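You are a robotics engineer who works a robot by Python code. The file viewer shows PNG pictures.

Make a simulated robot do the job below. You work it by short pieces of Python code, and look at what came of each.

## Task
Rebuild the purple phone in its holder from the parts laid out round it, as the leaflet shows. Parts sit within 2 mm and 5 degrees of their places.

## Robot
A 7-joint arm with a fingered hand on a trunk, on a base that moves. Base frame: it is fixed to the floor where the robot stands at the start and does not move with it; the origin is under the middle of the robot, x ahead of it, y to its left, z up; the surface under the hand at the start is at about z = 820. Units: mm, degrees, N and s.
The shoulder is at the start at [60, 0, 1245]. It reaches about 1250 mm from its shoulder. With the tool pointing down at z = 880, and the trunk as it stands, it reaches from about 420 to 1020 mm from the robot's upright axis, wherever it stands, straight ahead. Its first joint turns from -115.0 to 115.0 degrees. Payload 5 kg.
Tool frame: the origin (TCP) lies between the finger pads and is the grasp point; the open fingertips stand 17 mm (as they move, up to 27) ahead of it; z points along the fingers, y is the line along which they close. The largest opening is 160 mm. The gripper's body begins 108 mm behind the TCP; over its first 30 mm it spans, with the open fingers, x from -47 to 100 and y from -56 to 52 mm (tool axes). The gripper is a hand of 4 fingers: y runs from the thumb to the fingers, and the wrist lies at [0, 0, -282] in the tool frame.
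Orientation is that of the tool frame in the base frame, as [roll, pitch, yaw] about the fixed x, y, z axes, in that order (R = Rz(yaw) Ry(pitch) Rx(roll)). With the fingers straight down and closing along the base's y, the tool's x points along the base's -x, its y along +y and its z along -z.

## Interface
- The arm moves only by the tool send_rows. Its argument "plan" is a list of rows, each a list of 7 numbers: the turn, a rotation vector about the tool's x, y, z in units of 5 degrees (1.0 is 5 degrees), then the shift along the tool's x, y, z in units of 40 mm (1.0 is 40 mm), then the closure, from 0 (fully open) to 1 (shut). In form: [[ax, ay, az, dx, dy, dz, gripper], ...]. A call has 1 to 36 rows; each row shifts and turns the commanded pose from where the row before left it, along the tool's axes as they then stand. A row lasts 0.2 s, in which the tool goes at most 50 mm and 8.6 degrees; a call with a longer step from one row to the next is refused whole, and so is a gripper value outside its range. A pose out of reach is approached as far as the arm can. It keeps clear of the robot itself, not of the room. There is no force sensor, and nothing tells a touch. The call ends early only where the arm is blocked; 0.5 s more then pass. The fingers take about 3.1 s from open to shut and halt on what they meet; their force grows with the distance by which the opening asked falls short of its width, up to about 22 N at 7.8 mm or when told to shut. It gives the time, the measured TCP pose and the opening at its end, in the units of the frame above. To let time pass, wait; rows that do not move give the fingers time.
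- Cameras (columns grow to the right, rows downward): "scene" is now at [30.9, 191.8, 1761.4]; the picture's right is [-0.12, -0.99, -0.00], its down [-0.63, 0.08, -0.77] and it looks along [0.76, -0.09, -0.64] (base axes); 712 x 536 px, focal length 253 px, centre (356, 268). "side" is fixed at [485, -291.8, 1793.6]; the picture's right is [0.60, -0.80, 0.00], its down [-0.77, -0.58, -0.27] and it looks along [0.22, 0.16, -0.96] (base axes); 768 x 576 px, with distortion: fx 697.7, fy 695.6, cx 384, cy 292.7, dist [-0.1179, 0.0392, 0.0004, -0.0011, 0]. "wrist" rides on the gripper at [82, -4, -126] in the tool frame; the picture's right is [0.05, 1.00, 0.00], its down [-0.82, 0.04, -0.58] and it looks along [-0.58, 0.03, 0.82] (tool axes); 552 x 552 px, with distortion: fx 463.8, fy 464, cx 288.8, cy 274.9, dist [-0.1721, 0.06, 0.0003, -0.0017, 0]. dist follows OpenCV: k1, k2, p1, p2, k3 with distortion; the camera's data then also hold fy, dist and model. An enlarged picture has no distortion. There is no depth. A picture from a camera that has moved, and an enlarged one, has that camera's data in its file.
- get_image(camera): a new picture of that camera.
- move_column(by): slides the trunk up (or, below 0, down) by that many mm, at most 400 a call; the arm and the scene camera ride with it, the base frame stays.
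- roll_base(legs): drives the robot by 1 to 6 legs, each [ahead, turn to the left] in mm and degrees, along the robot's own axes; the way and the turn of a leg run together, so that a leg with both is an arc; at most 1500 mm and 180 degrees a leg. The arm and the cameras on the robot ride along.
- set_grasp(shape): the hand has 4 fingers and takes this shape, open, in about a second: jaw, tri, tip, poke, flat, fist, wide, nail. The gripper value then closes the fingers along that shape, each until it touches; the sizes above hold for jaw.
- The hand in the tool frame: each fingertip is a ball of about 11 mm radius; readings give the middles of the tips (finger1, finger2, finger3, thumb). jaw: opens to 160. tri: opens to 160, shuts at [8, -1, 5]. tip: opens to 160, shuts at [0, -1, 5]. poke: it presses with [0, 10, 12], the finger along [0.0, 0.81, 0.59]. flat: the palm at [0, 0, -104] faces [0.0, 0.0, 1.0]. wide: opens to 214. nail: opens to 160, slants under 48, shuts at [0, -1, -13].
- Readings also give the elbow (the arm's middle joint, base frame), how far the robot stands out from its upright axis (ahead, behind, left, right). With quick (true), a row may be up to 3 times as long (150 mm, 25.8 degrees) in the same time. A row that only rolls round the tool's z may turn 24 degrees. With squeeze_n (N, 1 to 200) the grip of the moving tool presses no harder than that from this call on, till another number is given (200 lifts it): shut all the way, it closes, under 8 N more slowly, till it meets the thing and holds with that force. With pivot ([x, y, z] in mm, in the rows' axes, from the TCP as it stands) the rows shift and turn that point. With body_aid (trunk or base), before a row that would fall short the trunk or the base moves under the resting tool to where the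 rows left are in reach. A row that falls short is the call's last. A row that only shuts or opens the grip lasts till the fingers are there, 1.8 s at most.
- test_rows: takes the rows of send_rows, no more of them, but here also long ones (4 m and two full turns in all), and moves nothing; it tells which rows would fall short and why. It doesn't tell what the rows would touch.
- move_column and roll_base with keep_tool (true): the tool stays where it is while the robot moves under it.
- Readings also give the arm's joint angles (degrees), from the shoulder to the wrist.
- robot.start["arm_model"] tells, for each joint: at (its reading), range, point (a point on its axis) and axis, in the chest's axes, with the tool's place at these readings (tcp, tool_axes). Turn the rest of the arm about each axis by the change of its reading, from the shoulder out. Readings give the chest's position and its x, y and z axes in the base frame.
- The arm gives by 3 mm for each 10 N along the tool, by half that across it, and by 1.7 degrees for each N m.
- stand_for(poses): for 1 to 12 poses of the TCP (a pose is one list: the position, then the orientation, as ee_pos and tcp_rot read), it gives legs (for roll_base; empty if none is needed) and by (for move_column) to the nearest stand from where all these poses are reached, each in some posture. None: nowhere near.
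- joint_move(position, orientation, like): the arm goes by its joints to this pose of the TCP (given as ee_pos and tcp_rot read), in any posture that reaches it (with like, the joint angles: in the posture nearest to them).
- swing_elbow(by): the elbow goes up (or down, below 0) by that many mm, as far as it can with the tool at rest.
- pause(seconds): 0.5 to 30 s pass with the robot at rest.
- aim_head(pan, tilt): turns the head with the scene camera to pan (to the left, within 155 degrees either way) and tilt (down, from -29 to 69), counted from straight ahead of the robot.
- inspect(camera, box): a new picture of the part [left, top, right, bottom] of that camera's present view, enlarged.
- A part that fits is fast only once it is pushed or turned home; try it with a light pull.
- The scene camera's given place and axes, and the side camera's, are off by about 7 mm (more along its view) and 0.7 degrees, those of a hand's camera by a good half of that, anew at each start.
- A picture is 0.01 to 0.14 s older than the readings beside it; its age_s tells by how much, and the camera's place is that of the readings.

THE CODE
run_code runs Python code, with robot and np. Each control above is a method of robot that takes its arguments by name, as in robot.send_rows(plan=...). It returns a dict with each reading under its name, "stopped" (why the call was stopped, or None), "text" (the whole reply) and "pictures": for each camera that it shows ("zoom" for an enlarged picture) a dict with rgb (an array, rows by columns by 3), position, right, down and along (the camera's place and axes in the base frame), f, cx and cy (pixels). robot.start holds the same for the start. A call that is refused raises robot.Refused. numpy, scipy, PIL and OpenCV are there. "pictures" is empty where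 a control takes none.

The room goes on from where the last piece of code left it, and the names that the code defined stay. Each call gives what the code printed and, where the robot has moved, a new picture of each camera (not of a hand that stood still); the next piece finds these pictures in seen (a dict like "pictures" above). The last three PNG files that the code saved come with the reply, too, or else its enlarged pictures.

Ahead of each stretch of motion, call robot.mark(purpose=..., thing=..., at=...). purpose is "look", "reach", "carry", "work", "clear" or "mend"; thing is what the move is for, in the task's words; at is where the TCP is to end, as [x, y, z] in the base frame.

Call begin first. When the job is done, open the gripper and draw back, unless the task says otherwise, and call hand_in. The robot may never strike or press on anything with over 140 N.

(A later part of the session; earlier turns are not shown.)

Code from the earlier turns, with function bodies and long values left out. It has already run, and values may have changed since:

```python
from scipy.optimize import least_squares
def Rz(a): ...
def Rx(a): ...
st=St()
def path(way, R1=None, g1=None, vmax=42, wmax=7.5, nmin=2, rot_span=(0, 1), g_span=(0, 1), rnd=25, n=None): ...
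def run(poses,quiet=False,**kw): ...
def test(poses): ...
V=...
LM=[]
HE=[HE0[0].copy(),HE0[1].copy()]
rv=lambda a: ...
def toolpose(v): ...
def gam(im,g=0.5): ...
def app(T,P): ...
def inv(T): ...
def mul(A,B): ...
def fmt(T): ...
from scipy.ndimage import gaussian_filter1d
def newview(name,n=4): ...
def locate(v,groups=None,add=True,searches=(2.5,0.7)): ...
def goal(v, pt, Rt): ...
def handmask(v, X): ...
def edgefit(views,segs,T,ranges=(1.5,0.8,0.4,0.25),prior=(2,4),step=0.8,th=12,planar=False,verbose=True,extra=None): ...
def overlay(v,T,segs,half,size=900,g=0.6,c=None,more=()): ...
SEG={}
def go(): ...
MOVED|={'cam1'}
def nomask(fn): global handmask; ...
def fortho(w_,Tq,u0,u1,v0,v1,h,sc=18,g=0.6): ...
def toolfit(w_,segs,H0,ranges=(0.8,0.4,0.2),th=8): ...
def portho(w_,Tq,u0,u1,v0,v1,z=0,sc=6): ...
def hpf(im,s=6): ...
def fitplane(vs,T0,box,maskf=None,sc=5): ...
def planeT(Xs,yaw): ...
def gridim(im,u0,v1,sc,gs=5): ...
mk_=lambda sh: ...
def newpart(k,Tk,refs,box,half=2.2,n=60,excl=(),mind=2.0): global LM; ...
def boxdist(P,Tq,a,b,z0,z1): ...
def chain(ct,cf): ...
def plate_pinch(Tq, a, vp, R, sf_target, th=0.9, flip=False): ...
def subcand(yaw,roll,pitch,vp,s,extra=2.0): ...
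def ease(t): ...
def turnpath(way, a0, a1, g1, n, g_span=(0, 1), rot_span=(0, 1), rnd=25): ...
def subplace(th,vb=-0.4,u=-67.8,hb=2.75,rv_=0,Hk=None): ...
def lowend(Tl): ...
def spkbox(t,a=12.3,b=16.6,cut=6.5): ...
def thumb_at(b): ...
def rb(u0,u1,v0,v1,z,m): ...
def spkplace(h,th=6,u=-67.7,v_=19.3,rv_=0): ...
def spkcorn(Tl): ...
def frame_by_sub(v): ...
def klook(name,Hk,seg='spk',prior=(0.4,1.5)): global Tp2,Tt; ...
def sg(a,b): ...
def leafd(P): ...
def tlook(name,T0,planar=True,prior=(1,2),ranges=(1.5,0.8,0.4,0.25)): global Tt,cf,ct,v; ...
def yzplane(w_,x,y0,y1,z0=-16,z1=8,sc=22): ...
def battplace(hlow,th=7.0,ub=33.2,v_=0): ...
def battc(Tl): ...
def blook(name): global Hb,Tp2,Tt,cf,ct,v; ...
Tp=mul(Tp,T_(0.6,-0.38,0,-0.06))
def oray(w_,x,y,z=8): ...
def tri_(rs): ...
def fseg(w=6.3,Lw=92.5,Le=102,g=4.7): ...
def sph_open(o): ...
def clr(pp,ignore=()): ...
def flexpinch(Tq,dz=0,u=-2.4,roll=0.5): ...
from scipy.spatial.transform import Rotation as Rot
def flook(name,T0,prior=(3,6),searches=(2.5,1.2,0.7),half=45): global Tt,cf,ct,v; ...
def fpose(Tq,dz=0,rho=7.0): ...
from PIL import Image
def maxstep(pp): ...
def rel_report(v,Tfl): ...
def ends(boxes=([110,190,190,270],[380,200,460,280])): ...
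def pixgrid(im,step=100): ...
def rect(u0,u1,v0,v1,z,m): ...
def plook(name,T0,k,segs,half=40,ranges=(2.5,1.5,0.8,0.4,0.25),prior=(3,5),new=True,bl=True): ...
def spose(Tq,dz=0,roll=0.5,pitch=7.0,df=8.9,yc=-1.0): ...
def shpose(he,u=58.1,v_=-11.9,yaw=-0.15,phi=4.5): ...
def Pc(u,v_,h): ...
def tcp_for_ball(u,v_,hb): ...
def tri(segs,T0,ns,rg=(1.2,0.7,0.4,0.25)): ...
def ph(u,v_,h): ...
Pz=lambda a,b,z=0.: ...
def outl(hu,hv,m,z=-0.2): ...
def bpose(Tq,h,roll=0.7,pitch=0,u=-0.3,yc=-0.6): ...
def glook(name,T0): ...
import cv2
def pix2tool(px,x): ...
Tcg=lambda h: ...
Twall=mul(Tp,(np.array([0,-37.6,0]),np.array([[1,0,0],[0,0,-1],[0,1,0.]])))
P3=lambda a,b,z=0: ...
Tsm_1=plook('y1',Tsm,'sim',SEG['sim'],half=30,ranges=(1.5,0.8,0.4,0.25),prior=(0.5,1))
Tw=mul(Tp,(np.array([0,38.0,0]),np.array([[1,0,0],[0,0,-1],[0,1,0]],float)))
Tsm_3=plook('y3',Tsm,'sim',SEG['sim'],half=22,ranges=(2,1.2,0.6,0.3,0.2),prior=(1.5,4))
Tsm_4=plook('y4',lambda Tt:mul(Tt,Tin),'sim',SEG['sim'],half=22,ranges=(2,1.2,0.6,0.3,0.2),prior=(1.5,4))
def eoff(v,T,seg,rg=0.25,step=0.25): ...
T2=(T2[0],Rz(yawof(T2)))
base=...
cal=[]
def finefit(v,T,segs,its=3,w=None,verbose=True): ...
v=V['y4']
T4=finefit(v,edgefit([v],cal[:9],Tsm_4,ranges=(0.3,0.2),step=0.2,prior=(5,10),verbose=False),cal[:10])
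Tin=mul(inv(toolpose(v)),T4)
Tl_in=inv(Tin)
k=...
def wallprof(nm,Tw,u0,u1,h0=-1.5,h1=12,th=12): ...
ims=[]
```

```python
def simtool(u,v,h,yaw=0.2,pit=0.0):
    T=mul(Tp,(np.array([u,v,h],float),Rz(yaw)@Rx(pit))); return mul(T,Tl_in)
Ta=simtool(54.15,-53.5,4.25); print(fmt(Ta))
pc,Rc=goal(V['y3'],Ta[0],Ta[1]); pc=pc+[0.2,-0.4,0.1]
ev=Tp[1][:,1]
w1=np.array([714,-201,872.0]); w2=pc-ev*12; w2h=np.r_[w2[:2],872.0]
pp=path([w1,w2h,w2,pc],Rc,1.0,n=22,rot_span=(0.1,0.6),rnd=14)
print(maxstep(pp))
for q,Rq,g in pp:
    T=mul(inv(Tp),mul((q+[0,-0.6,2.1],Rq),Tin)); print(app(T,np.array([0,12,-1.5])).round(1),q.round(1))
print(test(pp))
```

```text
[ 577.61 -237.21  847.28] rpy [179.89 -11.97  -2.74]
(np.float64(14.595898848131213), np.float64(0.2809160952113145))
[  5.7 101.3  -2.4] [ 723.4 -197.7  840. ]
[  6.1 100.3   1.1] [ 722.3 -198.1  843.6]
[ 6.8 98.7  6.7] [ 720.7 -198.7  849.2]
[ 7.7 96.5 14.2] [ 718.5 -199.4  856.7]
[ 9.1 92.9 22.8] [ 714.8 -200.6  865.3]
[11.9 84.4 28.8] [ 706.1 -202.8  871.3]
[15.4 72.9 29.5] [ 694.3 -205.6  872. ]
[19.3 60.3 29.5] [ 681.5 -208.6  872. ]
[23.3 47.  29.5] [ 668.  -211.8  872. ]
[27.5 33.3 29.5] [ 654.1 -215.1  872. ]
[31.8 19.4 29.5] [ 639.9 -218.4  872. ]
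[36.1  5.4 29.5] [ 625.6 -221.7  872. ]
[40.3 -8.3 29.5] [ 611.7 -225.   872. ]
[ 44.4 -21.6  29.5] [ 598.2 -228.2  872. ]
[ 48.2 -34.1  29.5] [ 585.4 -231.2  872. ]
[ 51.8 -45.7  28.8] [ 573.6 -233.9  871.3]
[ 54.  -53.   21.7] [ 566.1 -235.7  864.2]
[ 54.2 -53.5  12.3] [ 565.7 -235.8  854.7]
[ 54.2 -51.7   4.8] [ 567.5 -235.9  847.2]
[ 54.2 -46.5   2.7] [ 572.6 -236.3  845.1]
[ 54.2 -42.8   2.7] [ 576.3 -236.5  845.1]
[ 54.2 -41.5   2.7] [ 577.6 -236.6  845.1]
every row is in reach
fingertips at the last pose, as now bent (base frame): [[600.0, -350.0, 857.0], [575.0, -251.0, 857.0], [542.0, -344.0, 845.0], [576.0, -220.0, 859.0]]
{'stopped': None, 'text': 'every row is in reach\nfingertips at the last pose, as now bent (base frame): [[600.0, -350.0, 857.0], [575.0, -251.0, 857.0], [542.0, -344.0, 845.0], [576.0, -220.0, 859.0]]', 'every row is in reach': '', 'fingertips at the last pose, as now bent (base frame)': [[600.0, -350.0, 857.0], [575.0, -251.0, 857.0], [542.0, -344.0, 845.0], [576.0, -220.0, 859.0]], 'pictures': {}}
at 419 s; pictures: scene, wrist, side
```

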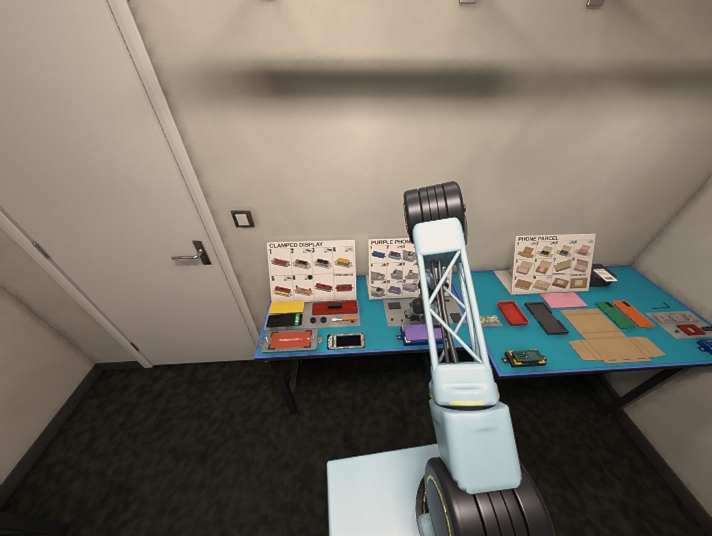

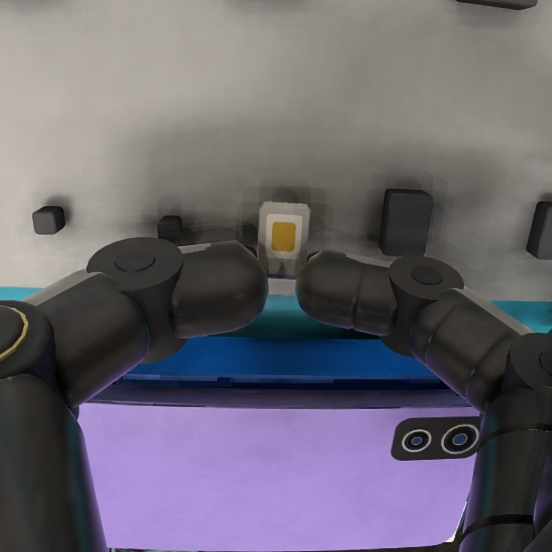

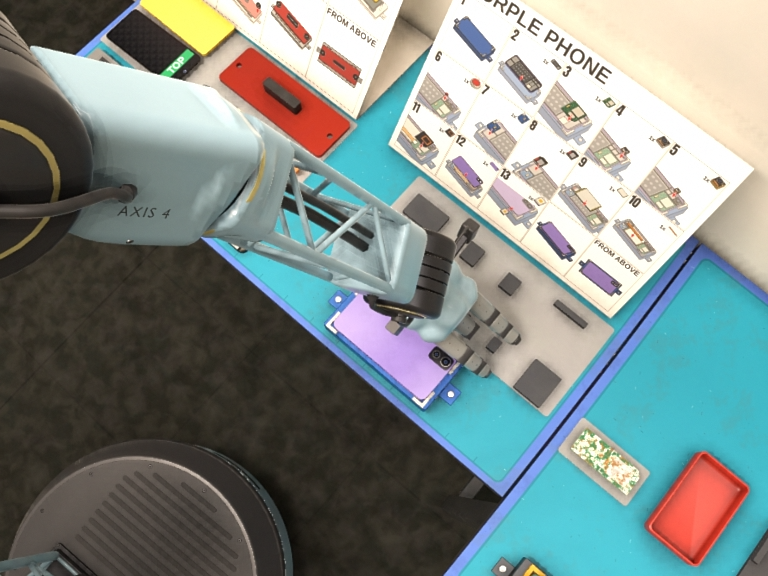

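```python
pc2=pc+[0,0,0.3]; w2=pc2-ev*11; w2h=np.r_[w2[:2],872.0]
pp=path([w1,w2h,w2,pc2],Rc,1.0,n=26,rot_span=(0.1,0.6),rnd=14)
robot.mark(purpose='carry',thing='SIM tray',at=[float(x) for x in simtool(54.15,-39.5,4.25)[0]])
r=run(pp)
def simlook(name,new=True,half=30,segs=None):
    if new:
        v=newview(name); locate(v)
    v=V[name]; Tt=toolpose(v)
    T=edgefit([v],cal[:9] if segs is None else segs,mul(Tt,Tin),ranges=(1.0,0.5,0.25),step=0.2,prior=(2,5),verbose=False)
    T=finefit(v,T,cal[:9] if segs is None else segs)
    L=mul(inv(Tp),T); print('  tray in phone',fmt(L),'tip',app(L,np.array([0,12.0,0])).round(2))
    Image.fromarray(np.asarray(overlay(v,T,SEG['sim'],half))).save('a.png')
    return T
T5=simlook('y5',half=45)
```

```text
t 424.5 stop None pos [ 578.1 -237.1  846.6] d [ 0.54 -0.49  1.16] drot [ 0.19 -0.24 -0.21] open 6.4 
 tips [[30.4, 112.3, -4.1], [0.7, 14.1, -10.6], [-29.7, 108.8, -2.9], [0.3, -16.6, -12.8]] J [33.2, 45.5, 7.3, 123.9, 69.7, -0.4, -5.1]
  n=6 good=6 med=0.039 sd [0.07 0.06 0.22 0.08 0.09 0.04]
  y5 tool [ 577.13 -237.13  846.14] | -meas [-0.97 -0.03 -0.46] [-0.07 -0.3   0.27] | -cmd [-0.43 -0.52  0.69] [ 0.12 -0.53  0.06]
  fine n 679 rms 0.004488728213091976 tool in part [ 1.02 -8.48 -3.11] rpy [179.98 -11.96  90.79]
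  tray in phone [ 54.14 -54.     3.13] rpy [ 0.45 -0.22  0.16] tip [ 54.1  -42.     3.22]
at 424 s; pictures: scene, wrist, side, a.png
```

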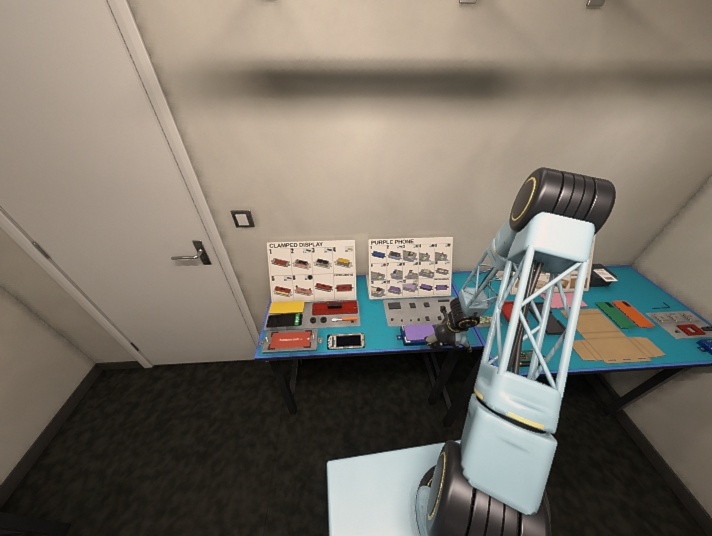

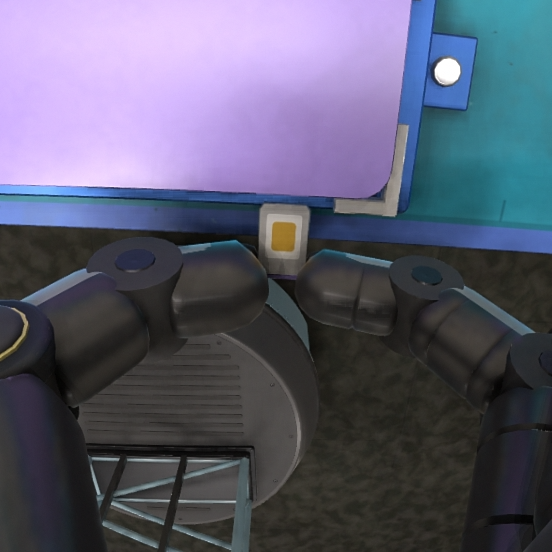

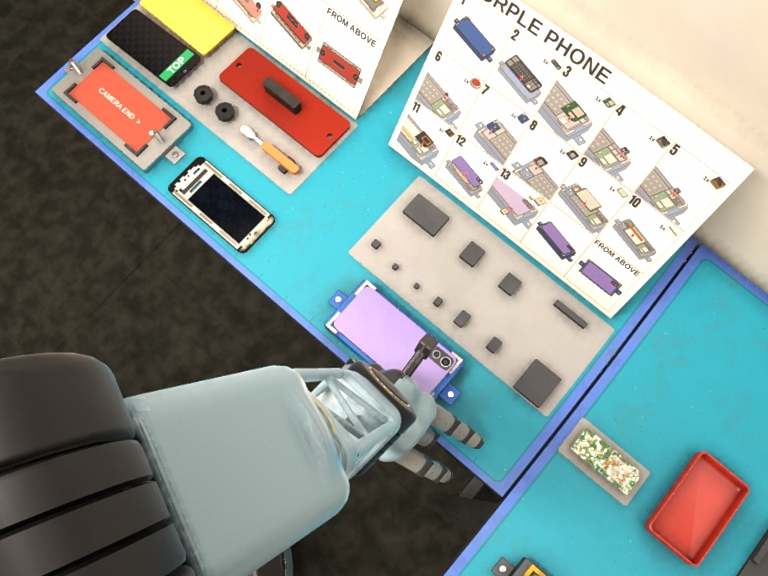

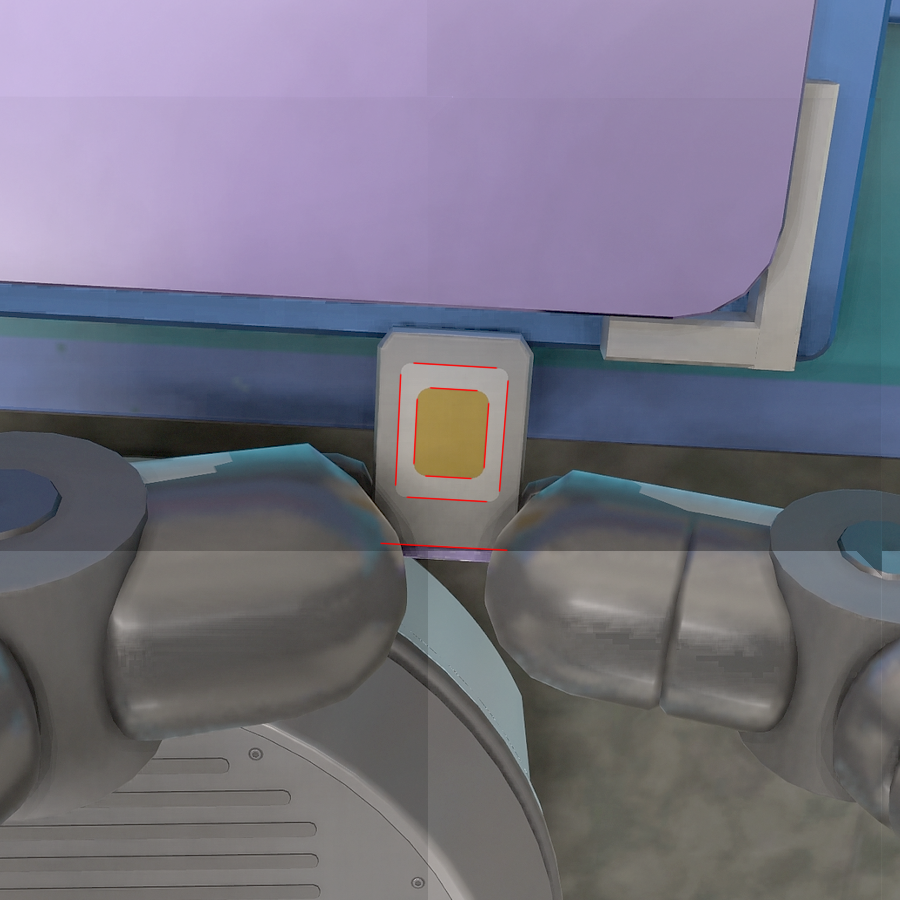

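```python
z=robot.inspect(camera='scene',box=[405,318,465,363])['pictures']['zoom']
Image.fromarray(z['rgb']).resize((1424,1072),Image.LANCZOS).save('a.png')
for L in LM:
    if 'y5' in L['obs']: print(app(inv(Tp),L['X']).round(2),L['h'],len(L['obs']),L['err'])
```

```text
[103.87   0.15 -19.88] 6 4 {'side': np.float64(0.06102135155881686), 'w1': np.float64(0.0376748096280134)}
[ 86.53 -42.2    5.1 ] 5 3 {'side': np.float64(0.01820763288826574), 'sc0': np.float64(0.13974221452179897)}
[101.32  -3.32 -19.99] 3 6 {'side': np.float64(0.021725112230344214), 'w1': np.float64(0.01433079554465997)}
[135.47 -41.9  -25.89] 3 29 {'side': np.float64(0.005675718607590286), 'sc0': np.float64(0.09775728381765762), 'w0': np.float64(0.01870446665092189), 'w1': np.float64(0.008640594489445616), 'w8': np.float64(0.024118858604706483), 'n10': np.float64(0.02926374026728598), 'n11': np.float64(0.014769268917085597), 'b1': np.float64(0.020603225072996476), 'b2': np.float64(0.014744143893610269)}
[120.49  14.99 -25.89] 3 38 {'side': np.float64(0.024825292142395303), 'sc0': np.float64(0.13220943107158364), 'w0': np.float64(0.011352747520146811), 'w1': np.float64(0.027496333905533993), 'b1': np.float64(0.01594766850802093), 'b2': np.float64(0.026323124789445037)}
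[128.11   5.02 -25.88] 3 30 {'side': np.float64(0.03827795713137802), 'w1': np.float64(0.01233361220223319), 'w8': np.float64(0.05541518595371925), 'b1': np.float64(0.025285918181820532), 'b2': np.float64(0.003935746216499213)}
at 424 s; pictures: a.png
```

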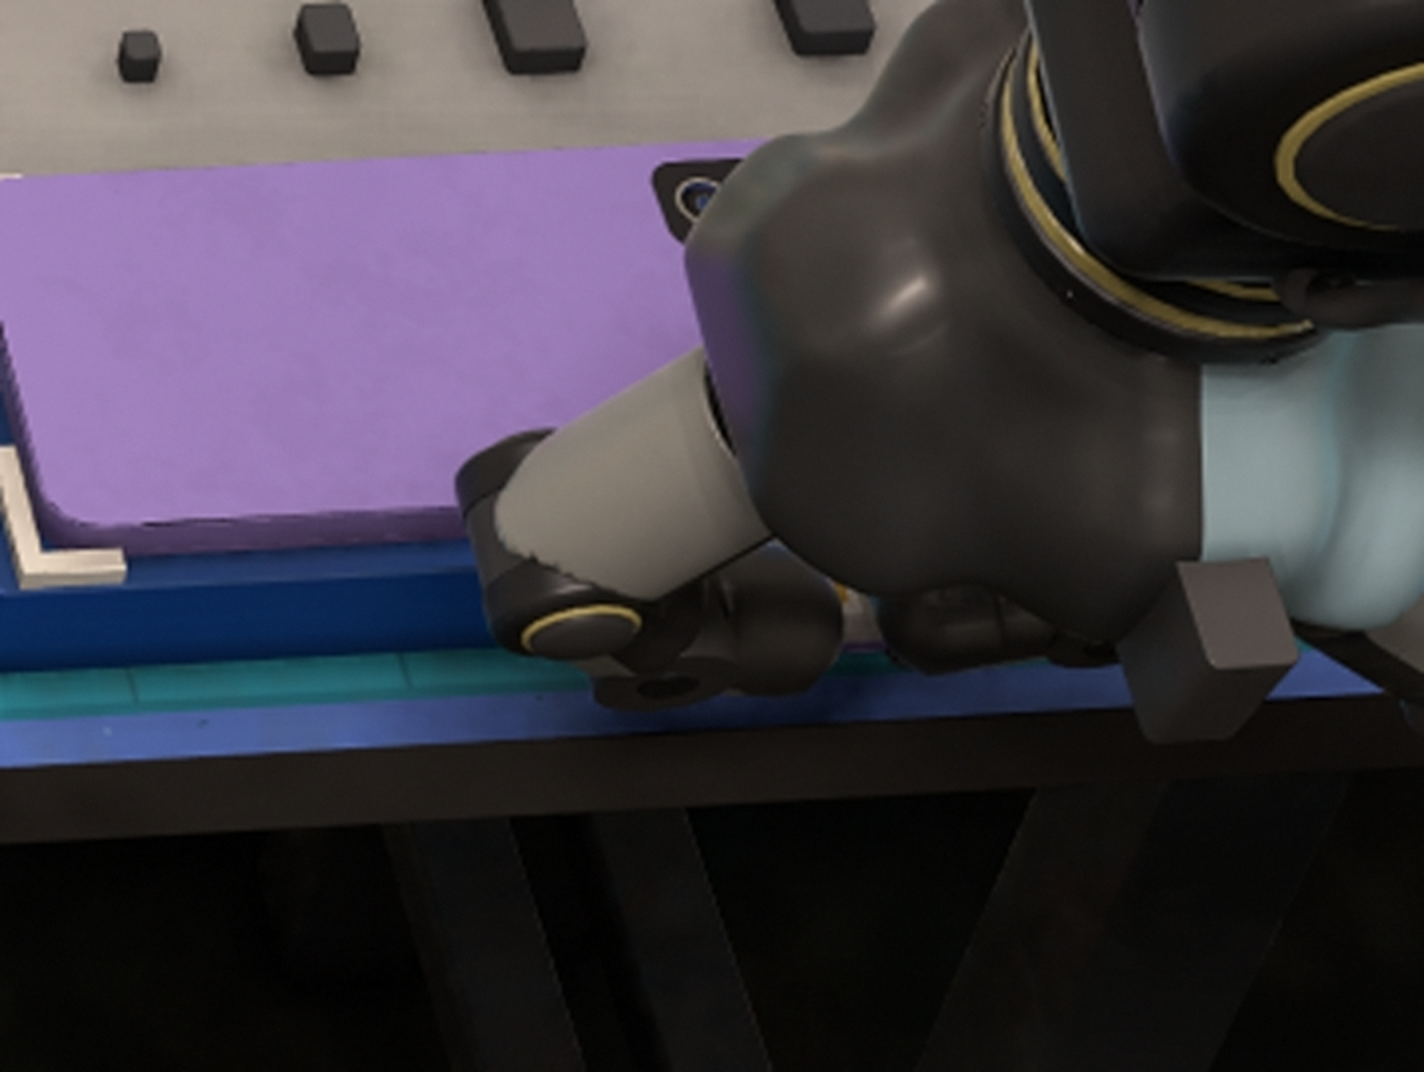

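```python
names=['y5']
X=app(Tp,np.array([[10,-58,-25.89]]))
for nm,v in V.items():
    try:
        if v.sample(X[None])[1].all() and not handmask(v,X).any() and nm not in('side','sc0'): print(nm,app(inv(Tp),v.C).round(0),end='; ')
    except Exception as e: pass
ims=[gridim(gam(portho(V[nm],Tp,-60,150,-85,-40,z=-25.89,sc=8.5),0.7),-60,-40,8.5,10) for nm in ['y5','h10','p3']]
Image.fromarray(np.vstack(ims)).save('a.png')
```

```text
w1 [  44. -112.  260.]; w8 [-82.  -0. 153.]; n9 [-80.  -0. 144.]; n10 [-79.  -1. 139.]; n11 [-79.  -1. 136.]; b1 [ -0. 258. 117.]; b2 [  0. 258. 103.]; b3 [  2. 257. 117.]; b4 [  3. 257. 118.]; b5 [ -2. 258. 110.]; b6 [-15. 258. 109.]; b7 [-28. 259. 120.]; b8 [-28. 259. 120.]; b11 [  6. 267. 121.]; b12 [  6. 267. 121.]; b13 [ 46. 264. 131.]; b14 [ 35. 252. 126.]; b15 [ 31. 252. 125.]; b16 [ 27. 251. 125.]; b25 [ 20. 259. 109.]; b26 [ 20. 260. 102.]; b27 [ 20. 260. 102.]; b28 [ 20. 259. 105.]; b33 [ -1. 250. 138.]; b34 [ -2. 251. 104.]; b35 [ -2. 251. 103.]; b36 [ -2. 250. 102.]; b37 [ -1. 251. 101.]; b38 [ -1. 252. 108.]; c1 [-121.  199.  114.]; c2 [-121.  198.  101.]; c3 [-122.  197.  101.]; c4 [-121.  196.  117.]; d1 [ 84. 214. 117.]; d2 [ 84. 213. 100.]; d3 [ 85. 213. 100.]; d4 [ 84. 213. 119.]; d5 [116.  77. 137.]; d6 [116.  78. 131.]; d7 [116.  78. 131.]; d8 [117.  78. 129.]; d9 [116.  77. 147.]; m1 [-53. 168. 121.]; d10 [121.  70. 130.]; d11 [119.  74. 130.]; d12 [119.  73. 128.]; m2 [-53. 167. 103.]; m3 [-54. 167. 103.]; m4 [-53. 165. 125.]; sub_r0 [ -35. -596. -716.]; s5 [-68. -99. 141.]; s6 [-69. -98. 137.]; s7 [-69. -98. 132.]; s8 [-69. -98. 132.]; t10 [ 89.   2. 130.]; t11 [ 89.   4. 124.]; t12 [ 88.   1. 122.]; t13 [ 89.   3. 121.]; t14 [ 89.   3. 124.]; f1 [194. 213. 131.]; flex_r0 [ -95. -588. -703.]; f2 [201. 194. 119.]; f6 [179.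 231. 105.]; f7 [183. 231. 100.]; f8 [181. 230. 101.]; f9 [181. 230. 101.]; f10 [181. 232.  99.]; f11 [181. 232. 100.]; f12 [182. 232. 100.]; f13 [177. 227. 116.]; f14 [ 22. -13. 133.]; f15 [ 22. -12. 127.]; f16 [ 25. -13. 124.]; f17 [ 24. -13. 124.]; f18 [-11.  65. 155.]; f19 [-15.  64. 145.]; f20 [-13.  64. 165.]; h6 [ 70. -78. 144.]; h7 [ 71. -78. 139.]; h8 [ 72. -78. 138.]; h9 [ 61. -88. 130.]; h10 [ 61. -88. 155.]; g15 [ -2.  53. 169.]; g16 [ -2.  53. 164.]; y1 [ -0. 137. 125.]; y2 [ -1. 135. 117.]; y3 [ -1. 136. 117.]; y4 [ -3. 134. 128.]; y5 [ 51.  -9. 135.];
at 424 s; pictures: a.png
```

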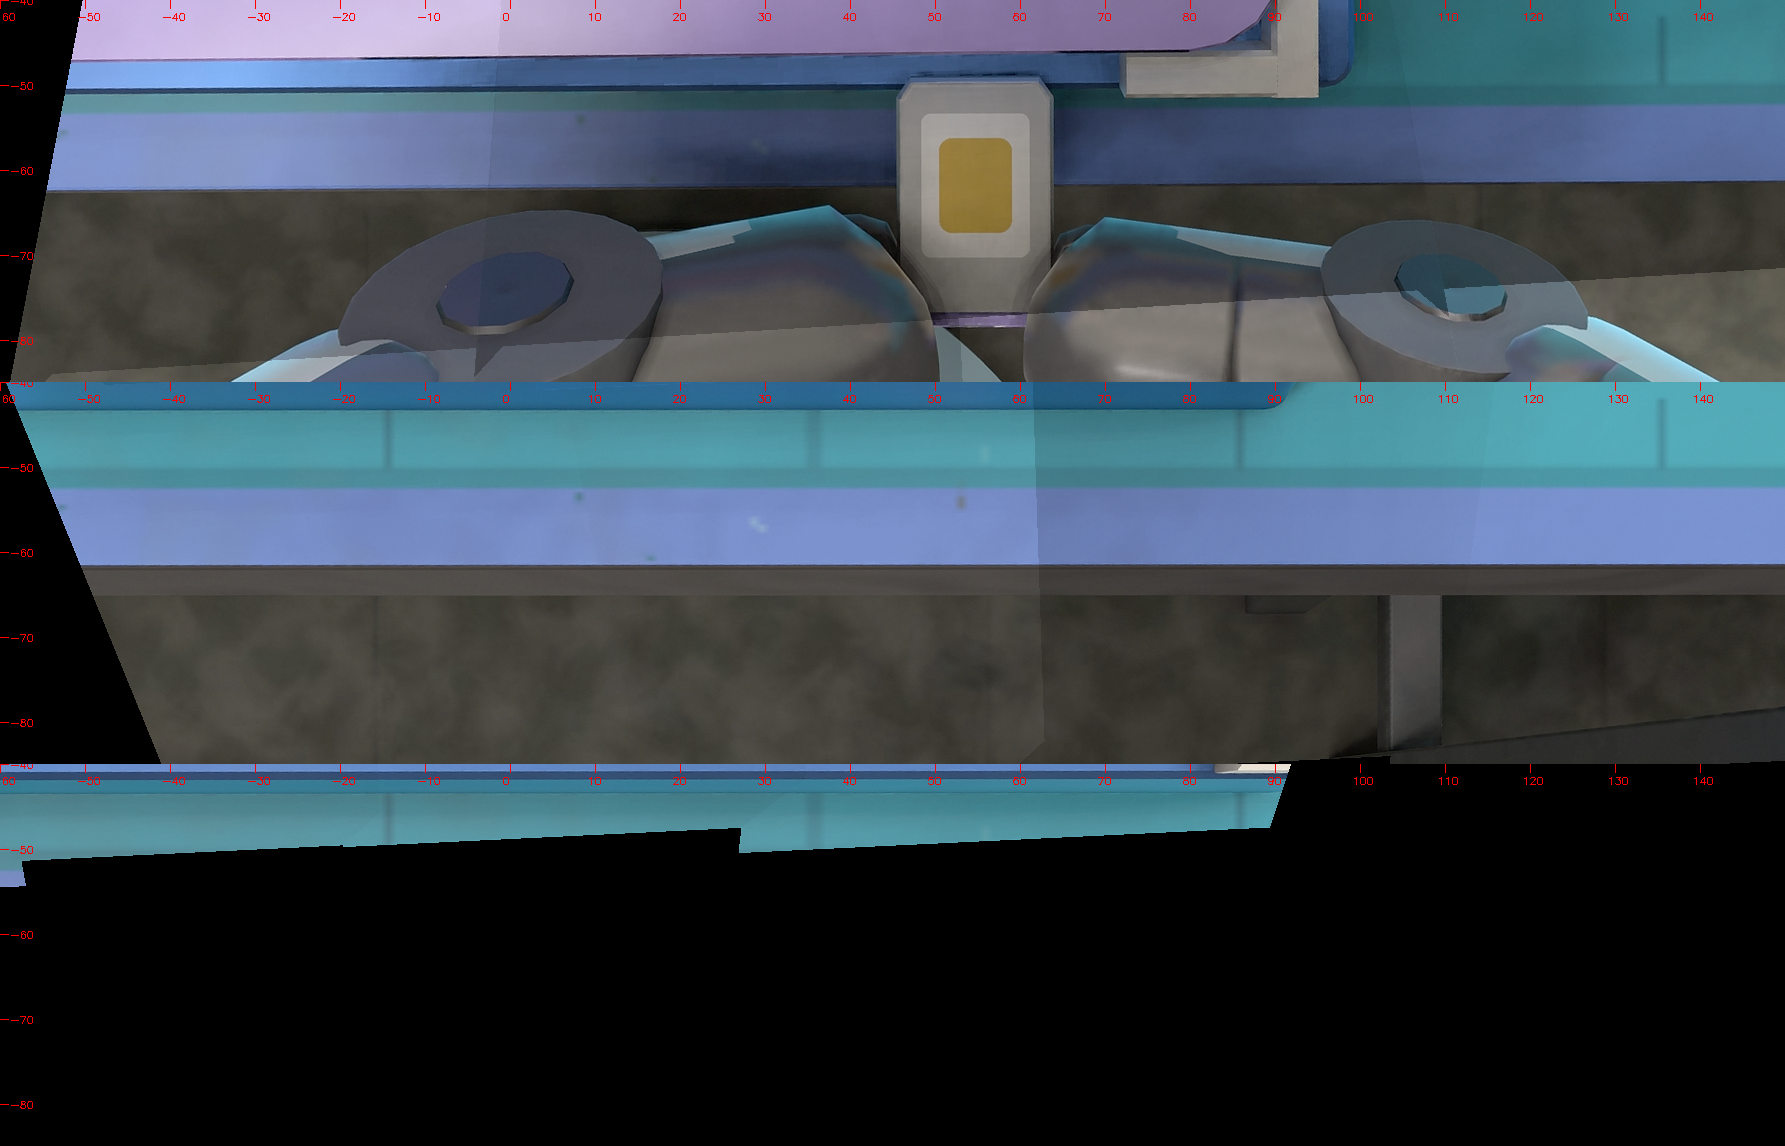

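```python
def tpatch(v,u,vv,half,z=-25.89,sc=10):
    uu,v2=np.meshgrid(u+np.arange(-half*sc,half*sc+1)/sc,vv+np.arange(-half*sc,half*sc+1)/sc)
    X=app(Tp,np.stack([uu,v2,np.full_like(uu,z)],-1).reshape(-1,3)).reshape(uu.shape+(3,))
    im,ok=v.sample(X); return im.astype(np.float32),ok.all() and not handmask(v,X.reshape(-1,3)[::37]).any()
from scipy.ndimage import gaussian_filter
def bpf(im):
    l=np.log(im+8); return np.stack([gaussian_filter(l[...,c],2.0)-gaussian_filter(l[...,c],12) for c in range(3)],-1).astype(np.float32)
def tmatch(ref,v,u,vv,half=2.0,s=1.3,z=-25.89,hv=None):
    a,ok=tpatch(ref,u,vv,half+s,z); b,ok2=tpatch(v,u,vv,half+s,z)
    if not(ok and ok2): return None
    n=int(s*10); A=bpf(a)[n:-n,n:-n]; B=bpf(b)
    c=cv2.matchTemplate(B,np.ascontiguousarray(A),cv2.TM_CCOEFF_NORMED); i,j=np.unravel_index(c.argmax(),c.shape)
    if not(0<i<c.shape[0]-1 and 0<j<c.shape[1]-1): return None
    di=0.5*(c[i-1,j]-c[i+1,j])/(c[i-1,j]-2*c[i,j]+c[i+1,j]);dj=0.5*(c[i,j-1]-c[i,j+1])/(c[i,j-1]-2*c[i,j]+c[i,j+1])
    return np.array([(j+dj-n)/10,(i+di-n)/10]),c[i,j]
pts_=[(8.1,-53.6,1.5),(29.1,-56.6,2.0),(135.5,-42,2.5),(120.5,15,2.5),(128.1,5,2.5),(-14.3,-49,2.5),(85.8,-49,2.5),(135.5,-50,2.5)]
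for nm in ['h6','h8','h9','s5','s7','t10','t12','f14','f16','w1','w8','n10','y5']:
    out=[]
    for u,vv,hh in pts_:
        m=tmatch(V['h10'],V[nm],u,vv,hh)
        out.append('      -       ' if m is None or m[1]<0.6 else '%5.2f %5.2f %2d'%(m[0][0],m[0][1],m[1]*99))
    print('%4s'%nm,' | '.join(out))
```

```text
h6 -0.00 -0.00 98 |  0.03 -0.00 97 |  0.06 -0.02 97 |       -        |       -        | -0.02 -0.06 93 |  0.02  0.00 97 |  0.04 -0.00 98
  h8 -0.02  0.01 98 |  0.01  0.00 97 |  0.04 -0.01 97 |       -        |       -        | -0.03 -0.01 97 |  0.00 -0.01 96 |  0.02 -0.02 98
  h9  0.01 -0.01 98 |  0.02 -0.02 97 |  0.07  0.01 97 |       -        |       -        |  0.01 -0.08 94 |  0.01 -0.01 98 |  0.05  0.01 98
  s5  0.09  0.01 98 |  0.13  0.01 97 |       -        |       -        |       -        |  0.07 -0.67 60 |       -        |       -       
  s7  0.08 -0.01 98 |  0.11 -0.02 97 |       -        |       -        |       -        |  0.03  0.38 70 |       -        |       -       
 t10 -0.01 -0.13 64 |  0.06 -0.13 96 |       -        |       -        |       -        |       -        |       -        |       -       
 t12       -        |  0.02 -0.01 97 |       -        |       -        |       -        |       -        |       -        |       -       
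 f14  0.17 -0.06 80 |       -        |       -        |       -        |       -        |       -        |       -        |       -       
 f16  0.11 -0.19 94 |       -        |       -        |       -        |       -        |       -        |       -        |       -       
  w1  0.04 -0.03 98 |  0.06 -0.04 97 |  0.03 -0.02 97 |       -        |  0.02 -0.01 88 |  0.03 -0.01 97 |  0.02  0.02 97 |  0.03  0.01 98
  w8 -0.01 -0.06 98 |  0.08 -0.06 97 |       -        |       -        |  0.01  0.06 89 |       -        |       -        |       -       
 n10 -0.01  0.10 92 |       -        | -0.00  0.00 94 |       -        |       -        |       -        |       -        | -0.01  0.04 96
  y5  0.21 -0.53 94 |  0.16 -0.32 79 |  0.04 -0.03 96 |       -        | -0.01 -0.01 88 |       -        |       -        |  0.03  0.06 97
at 424 s; pictures: none, as the robot has not moved
```

```python
def vedge(v,u,v0,z=-25.89):
    uu,v2=np.meshgrid(u+np.arange(-30,31)/10,v0+np.arange(-30,31)/20)
    X=app(Tp,np.stack([uu,v2,np.full_like(uu,z)],-1).reshape(-1,3)).reshape(uu.shape+(3,))
    im,ok=v.sample(X)
    if not ok.all(): return None
    im=im.astype(float).mean(1); c=(im[:,2]-im[:,1])/(im.sum(1)); g=np.abs(gaussian_filter1d(c,3,order=1)); g[:6]=0; g[-6:]=0
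    w=np.clip(g-0.5*g.max(),0,None); return v0+((w*np.arange(-30,31)).sum()/w.sum())/20
UE=[-45,-25,0,20,110,125,145]
VE={u:np.mean([vedge(V[n],u,-52.4) for n in ('h6','h9','h10','w1') if vedge(V[n],u,-52.4) is not None]) for u in UE}
print(VE)
DOTS=[(8.1,-53.6,1.5,(0.03,-0.01)),(29.1,-56.6,2.0,(0.05,-0.02)),(135.5,-50,2.5,(0.03,0.0))]
def locate2(v,prior=(0.8,0.3)):
    for it in range(3):
        Xs=[];Ns=[]
        for L in LM:
            if v.name in L['obs'] and L['grp'] not in MOVED: Xs.append(L['X']);Ns.append(L['obs'][v.name])
        n0=len(Xs)
        for u,vv,hh,o in DOTS:
            m=tmatch(V['h10'],v,u,vv,hh)
            if m is not None and m[1]>0.7:
                Xs.append(app(Tp,np.array([u+o[0],vv+o[1],-25.89]))); Ns.append(v.nrm(app(Tp,np.array([u+m[0][0],vv+m[0][1],-25.89]))))
        n1=len(Xs); E=[]
        for u in UE:
            e=vedge(v,u,VE[u])
            if e is not None and not handmask(v,app(Tp,np.array([[u,e,-25.89]]))).any(): E.append((u,v.nrm(app(Tp,np.array([u,e,-25.89])))))
        Xs=np.array(Xs);Ns=np.array(Ns); c=toolpose(v)[0]; Rm=v.info['meas'][1]@HE[1]
        def cam(x): R=rv(x[3:]); return c+x[:3]+R@(v.C-c),R@v.R
        def f(x):
            C,R=cam(x); q=(Xs-C)@R; e=((q[:,:2]/q[:,2:]-Ns)*q[:,2:]/0.04).ravel(); ee=[]
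            for u,n in E:
                d=R@np.r_[n,1]; P=app(inv(Tp),C+d*((Tp[0][2]-25.89-C[2])/d[2])); ee.append((P[1]-VE[u])/0.05)
            return np.r_[e,ee,Rot.from_matrix(R@Rm.T).as_rotvec(degrees=True)/0.5]
        so=least_squares(f,np.zeros(6),loss='soft_l1',f_scale=1.5); v.C,v.R=cam(so.x)
    pt,Rt=toolpose(v); print('  n',n0,n1-n0,len(E),'res',so.fun.round(1),'sd',np.sqrt(np.diag(np.linalg.inv(so.jac.T@so.jac))).round(2))
    s='  %s tool %s'%(v.name,np.round(pt,2))
    for w in ('meas','cmd'): s+=' | -%s %s %s'%(w,np.round(pt-v.info[w][0],2),np.round(Rot.from_matrix(Rt@v.info[w][1].T).as_rotvec(degrees=True),2))
    print(s)
locate2(V['y5']); T5=simlook('y5',new=False,half=45)
```

```text
{-45: np.float64(-52.50895528349766), -25: np.float64(-52.499854631624295), 0: np.float64(-52.47899261929726), 20: np.float64(-52.46984738962615), 110: np.float64(-52.39611447594993), 125: np.float64(-52.383106248110685), 145: np.float64(-52.369607610181575)}
  n 6 3 7 res [-2.1  2.   4.9  6.1 -1.2  4.9  1.6 -2.2 -0.8 -0.5 -0.2 -0.2 -2.6 -0.3  0.5  2.7  2.  -0.2 -1.  -0.9 -1.  -0.8 -0.3 -0.2 -0.1 -0.5 -0.3  0.1] sd [0.09 0.06 0.14 0.1  0.13 0.03]
  y5 tool [ 577.48 -236.9   846.03] | -meas [-0.62  0.2  -0.57] [-0.24 -0.13  0.06] | -cmd [-0.08 -0.29  0.59] [-0.05 -0.37 -0.15]
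  fine n 679 rms 0.0044890107548299805 tool in part [ 1.02 -8.48 -3.11] rpy [179.98 -11.96  90.79]
  tray in phone [ 53.9  -53.66   3.  ] rpy [ 0.29 -0.4  -0.05] tip [ 53.91 -41.66   3.06]
at 424 s; pictures: a.png
```

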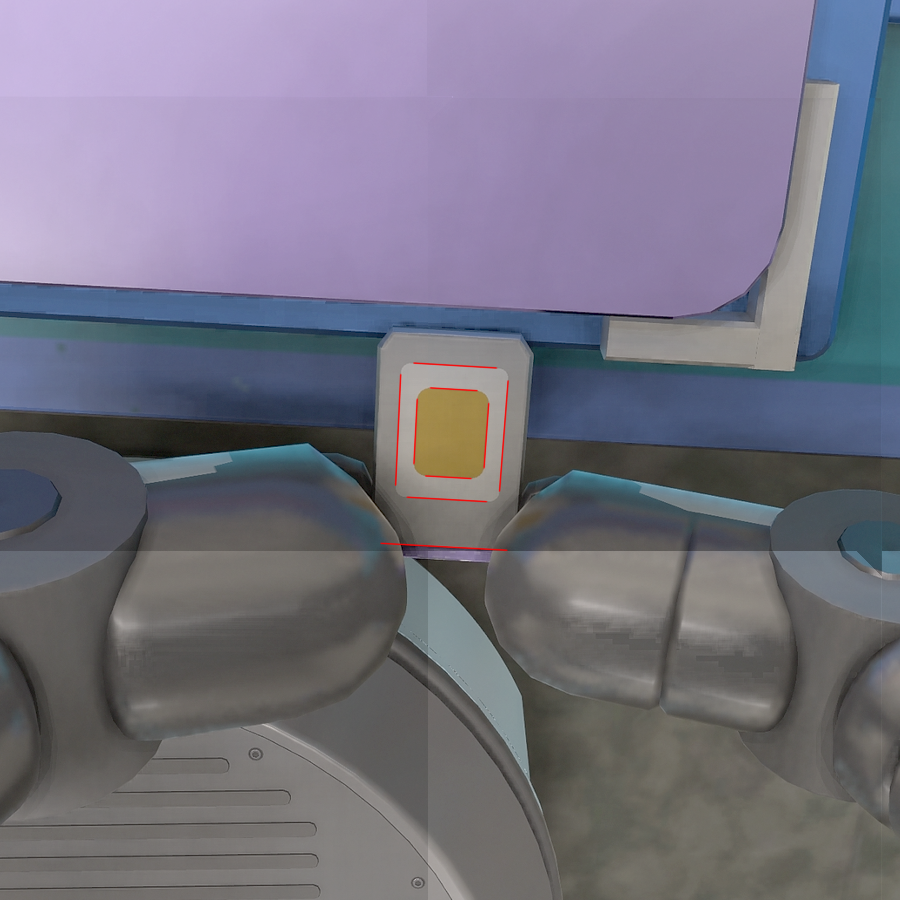

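```python
def step(du,dv,dh,n=4,**kw):
    return run(path([st.p+Tp[1]@np.array([du,dv,dh])],n=n),**kw)
def simlook2(name,half=30,segs=None):
    v=newview(name); locate(v); locate2(v); return simlook(name,new=False,half=half,segs=segs)
r=step(0.2,2.5,1.25)
T6=simlook2('y6')
```

```text
t 425.7 stop None pos [ 581.1 -236.5  848. ] d [1.06 0.48 1.31] drot [ 0.19 -0.24 -0.21] open 6.4 
 tips [[30.4, 112.3, -4.1], [0.7, 14.1, -10.6], [-29.7, 108.8, -2.9], [0.3, -16.6, -12.8]] J [31.4, 45.2, 5.4, 123.5, 70.0, 1.0, -4.7]
  n=6 good=6 med=0.064 sd [0.07 0.06 0.22 0.08 0.09 0.04]
  y6 tool [ 580.51 -237.71  848.31] | -meas [-0.59 -1.21  0.31] [-0.01 -0.3   0.24] | -cmd [ 0.47 -0.73  1.62] [ 0.18 -0.54  0.03]
  n 6 1 7 res [  0.1  -1.9  -3.3 -11.7   0.1  -0.6  -0.8  -0.5   3.2   3.7   2.4   1.3  -0.7  -0.   -1.8   3.    6.2  10.4  -5.7  -2.4   2.    0.8  -1.2   1. ] sd [0.11 0.08 0.19 0.1  0.17 0.03]
  y6 tool [ 580.11 -237.8   849.16] | -meas [-0.99 -1.3   1.16] [ 0.38 -0.58  0.49] | -cmd [ 0.06 -0.82  2.47] [ 0.58 -0.81  0.28]
  fine n 679 rms 0.004339825559161988 tool in part [ 1.01 -8.48 -3.11] rpy [-179.98  -11.97   90.77]
  tray in phone [ 54.59 -51.01   6.2 ] rpy [0.69 0.21 0.39] tip [ 54.51 -39.01   6.34]
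at 426 s; pictures: scene, wrist, side, a.png
```

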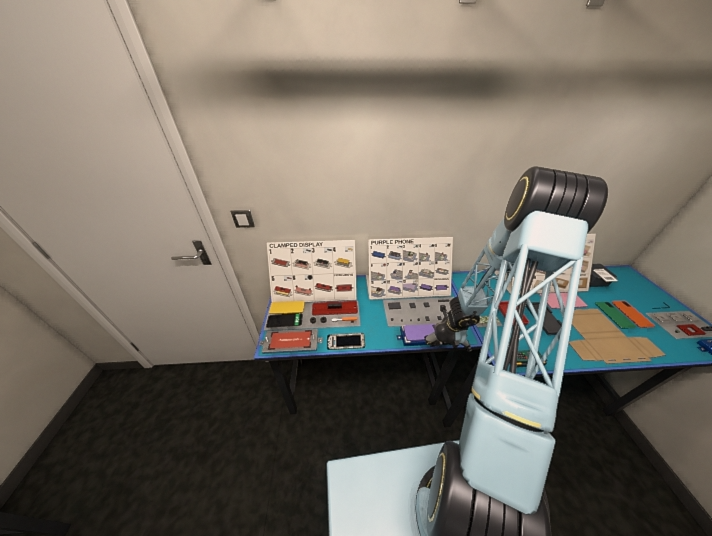

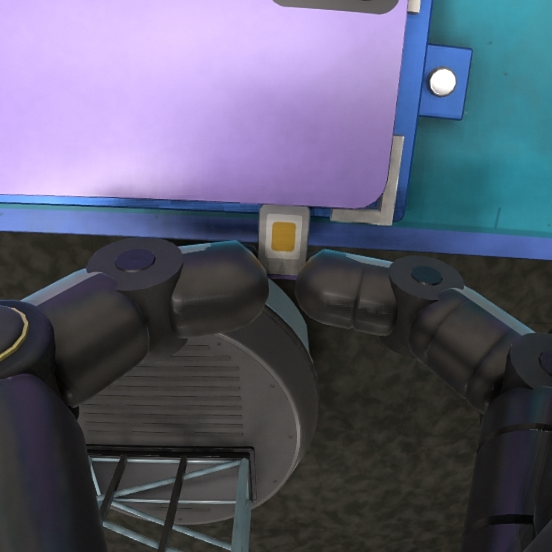

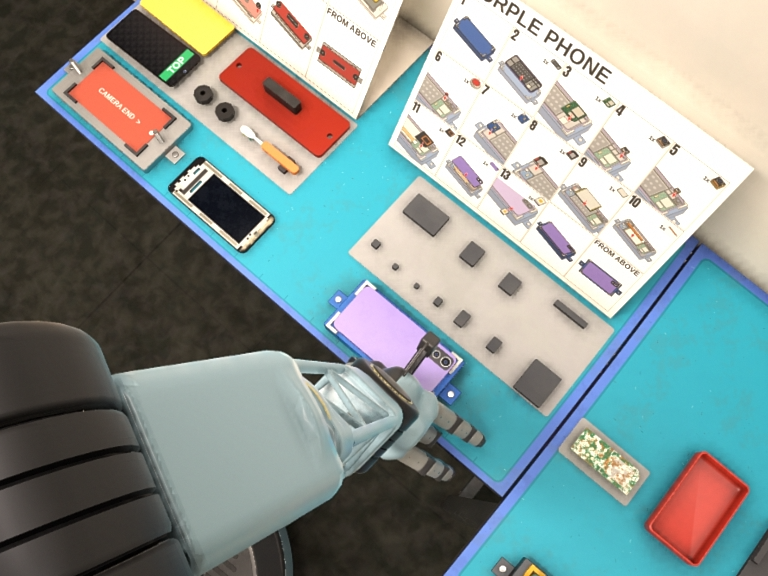

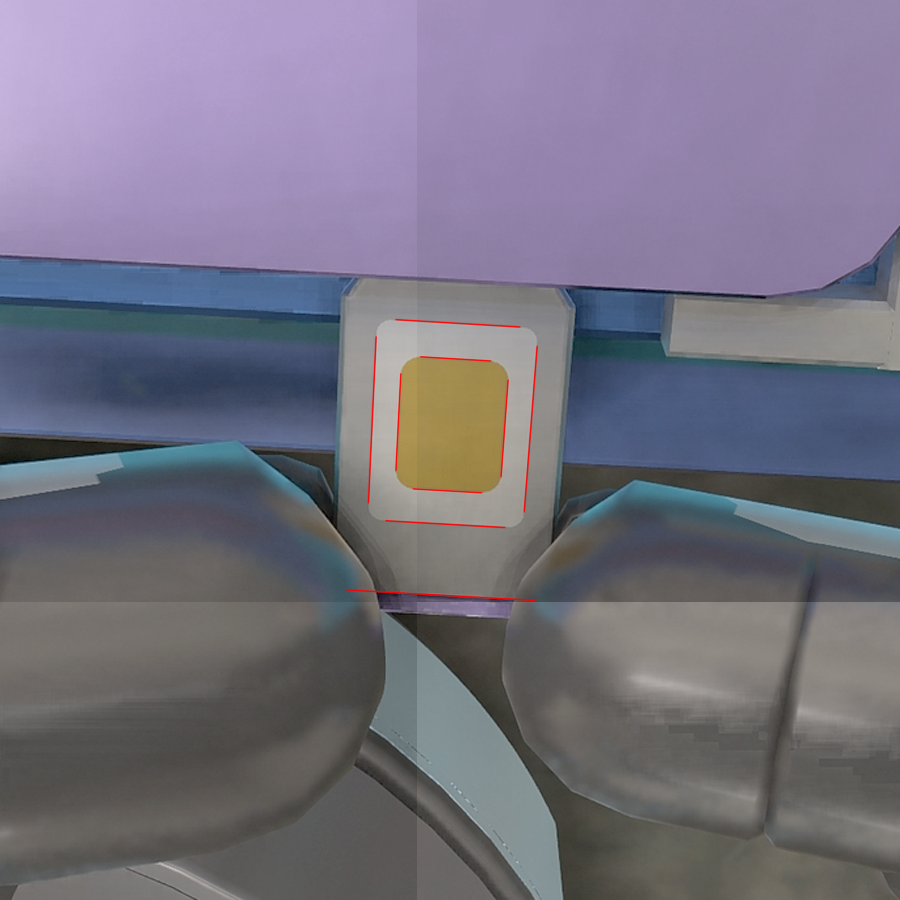

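```python
v=V['y6']; p_,R_=v.info['meas']; v.C=p_+R_@HE[0]; v.R=R_@HE[1]; locate(v)
def hp(im):
    l=np.log(im.astype(float)+8); d=np.stack([gaussian_filter(l[...,c],1.5)-gaussian_filter(l[...,c],14) for c in range(3)],-1)
    return np.clip(128+d*900,0,255).astype(np.uint8)
ims=[gridim(hp(portho(V[nm],Tp,-60,160,-66,-44,z=-25.89,sc=8)),-60,-44,8,10) for nm in ['y5','y6','h10']]
im2=np.hstack([gridim(hp(portho(V[nm],Tp,95,168.3,-56,50,z=-25.89,sc=8)),95,50,8,10) for nm in ['y5','y6','w1']])
W=min(ims[0].shape[1],im2.shape[1])
Image.fromarray(np.vstack([i[:,:W] for i in ims]+[im2[:,:W]])).save('a.png')
```

```text
n=6 good=6 med=0.064 sd [0.07 0.06 0.22 0.08 0.09 0.04]
  y6 tool [ 580.51 -237.71  848.31] | -meas [-0.59 -1.21  0.31] [-0.01 -0.3   0.24] | -cmd [ 0.47 -0.73  1.62] [ 0.18 -0.54  0.03]
at 426 s; pictures: a.png
```

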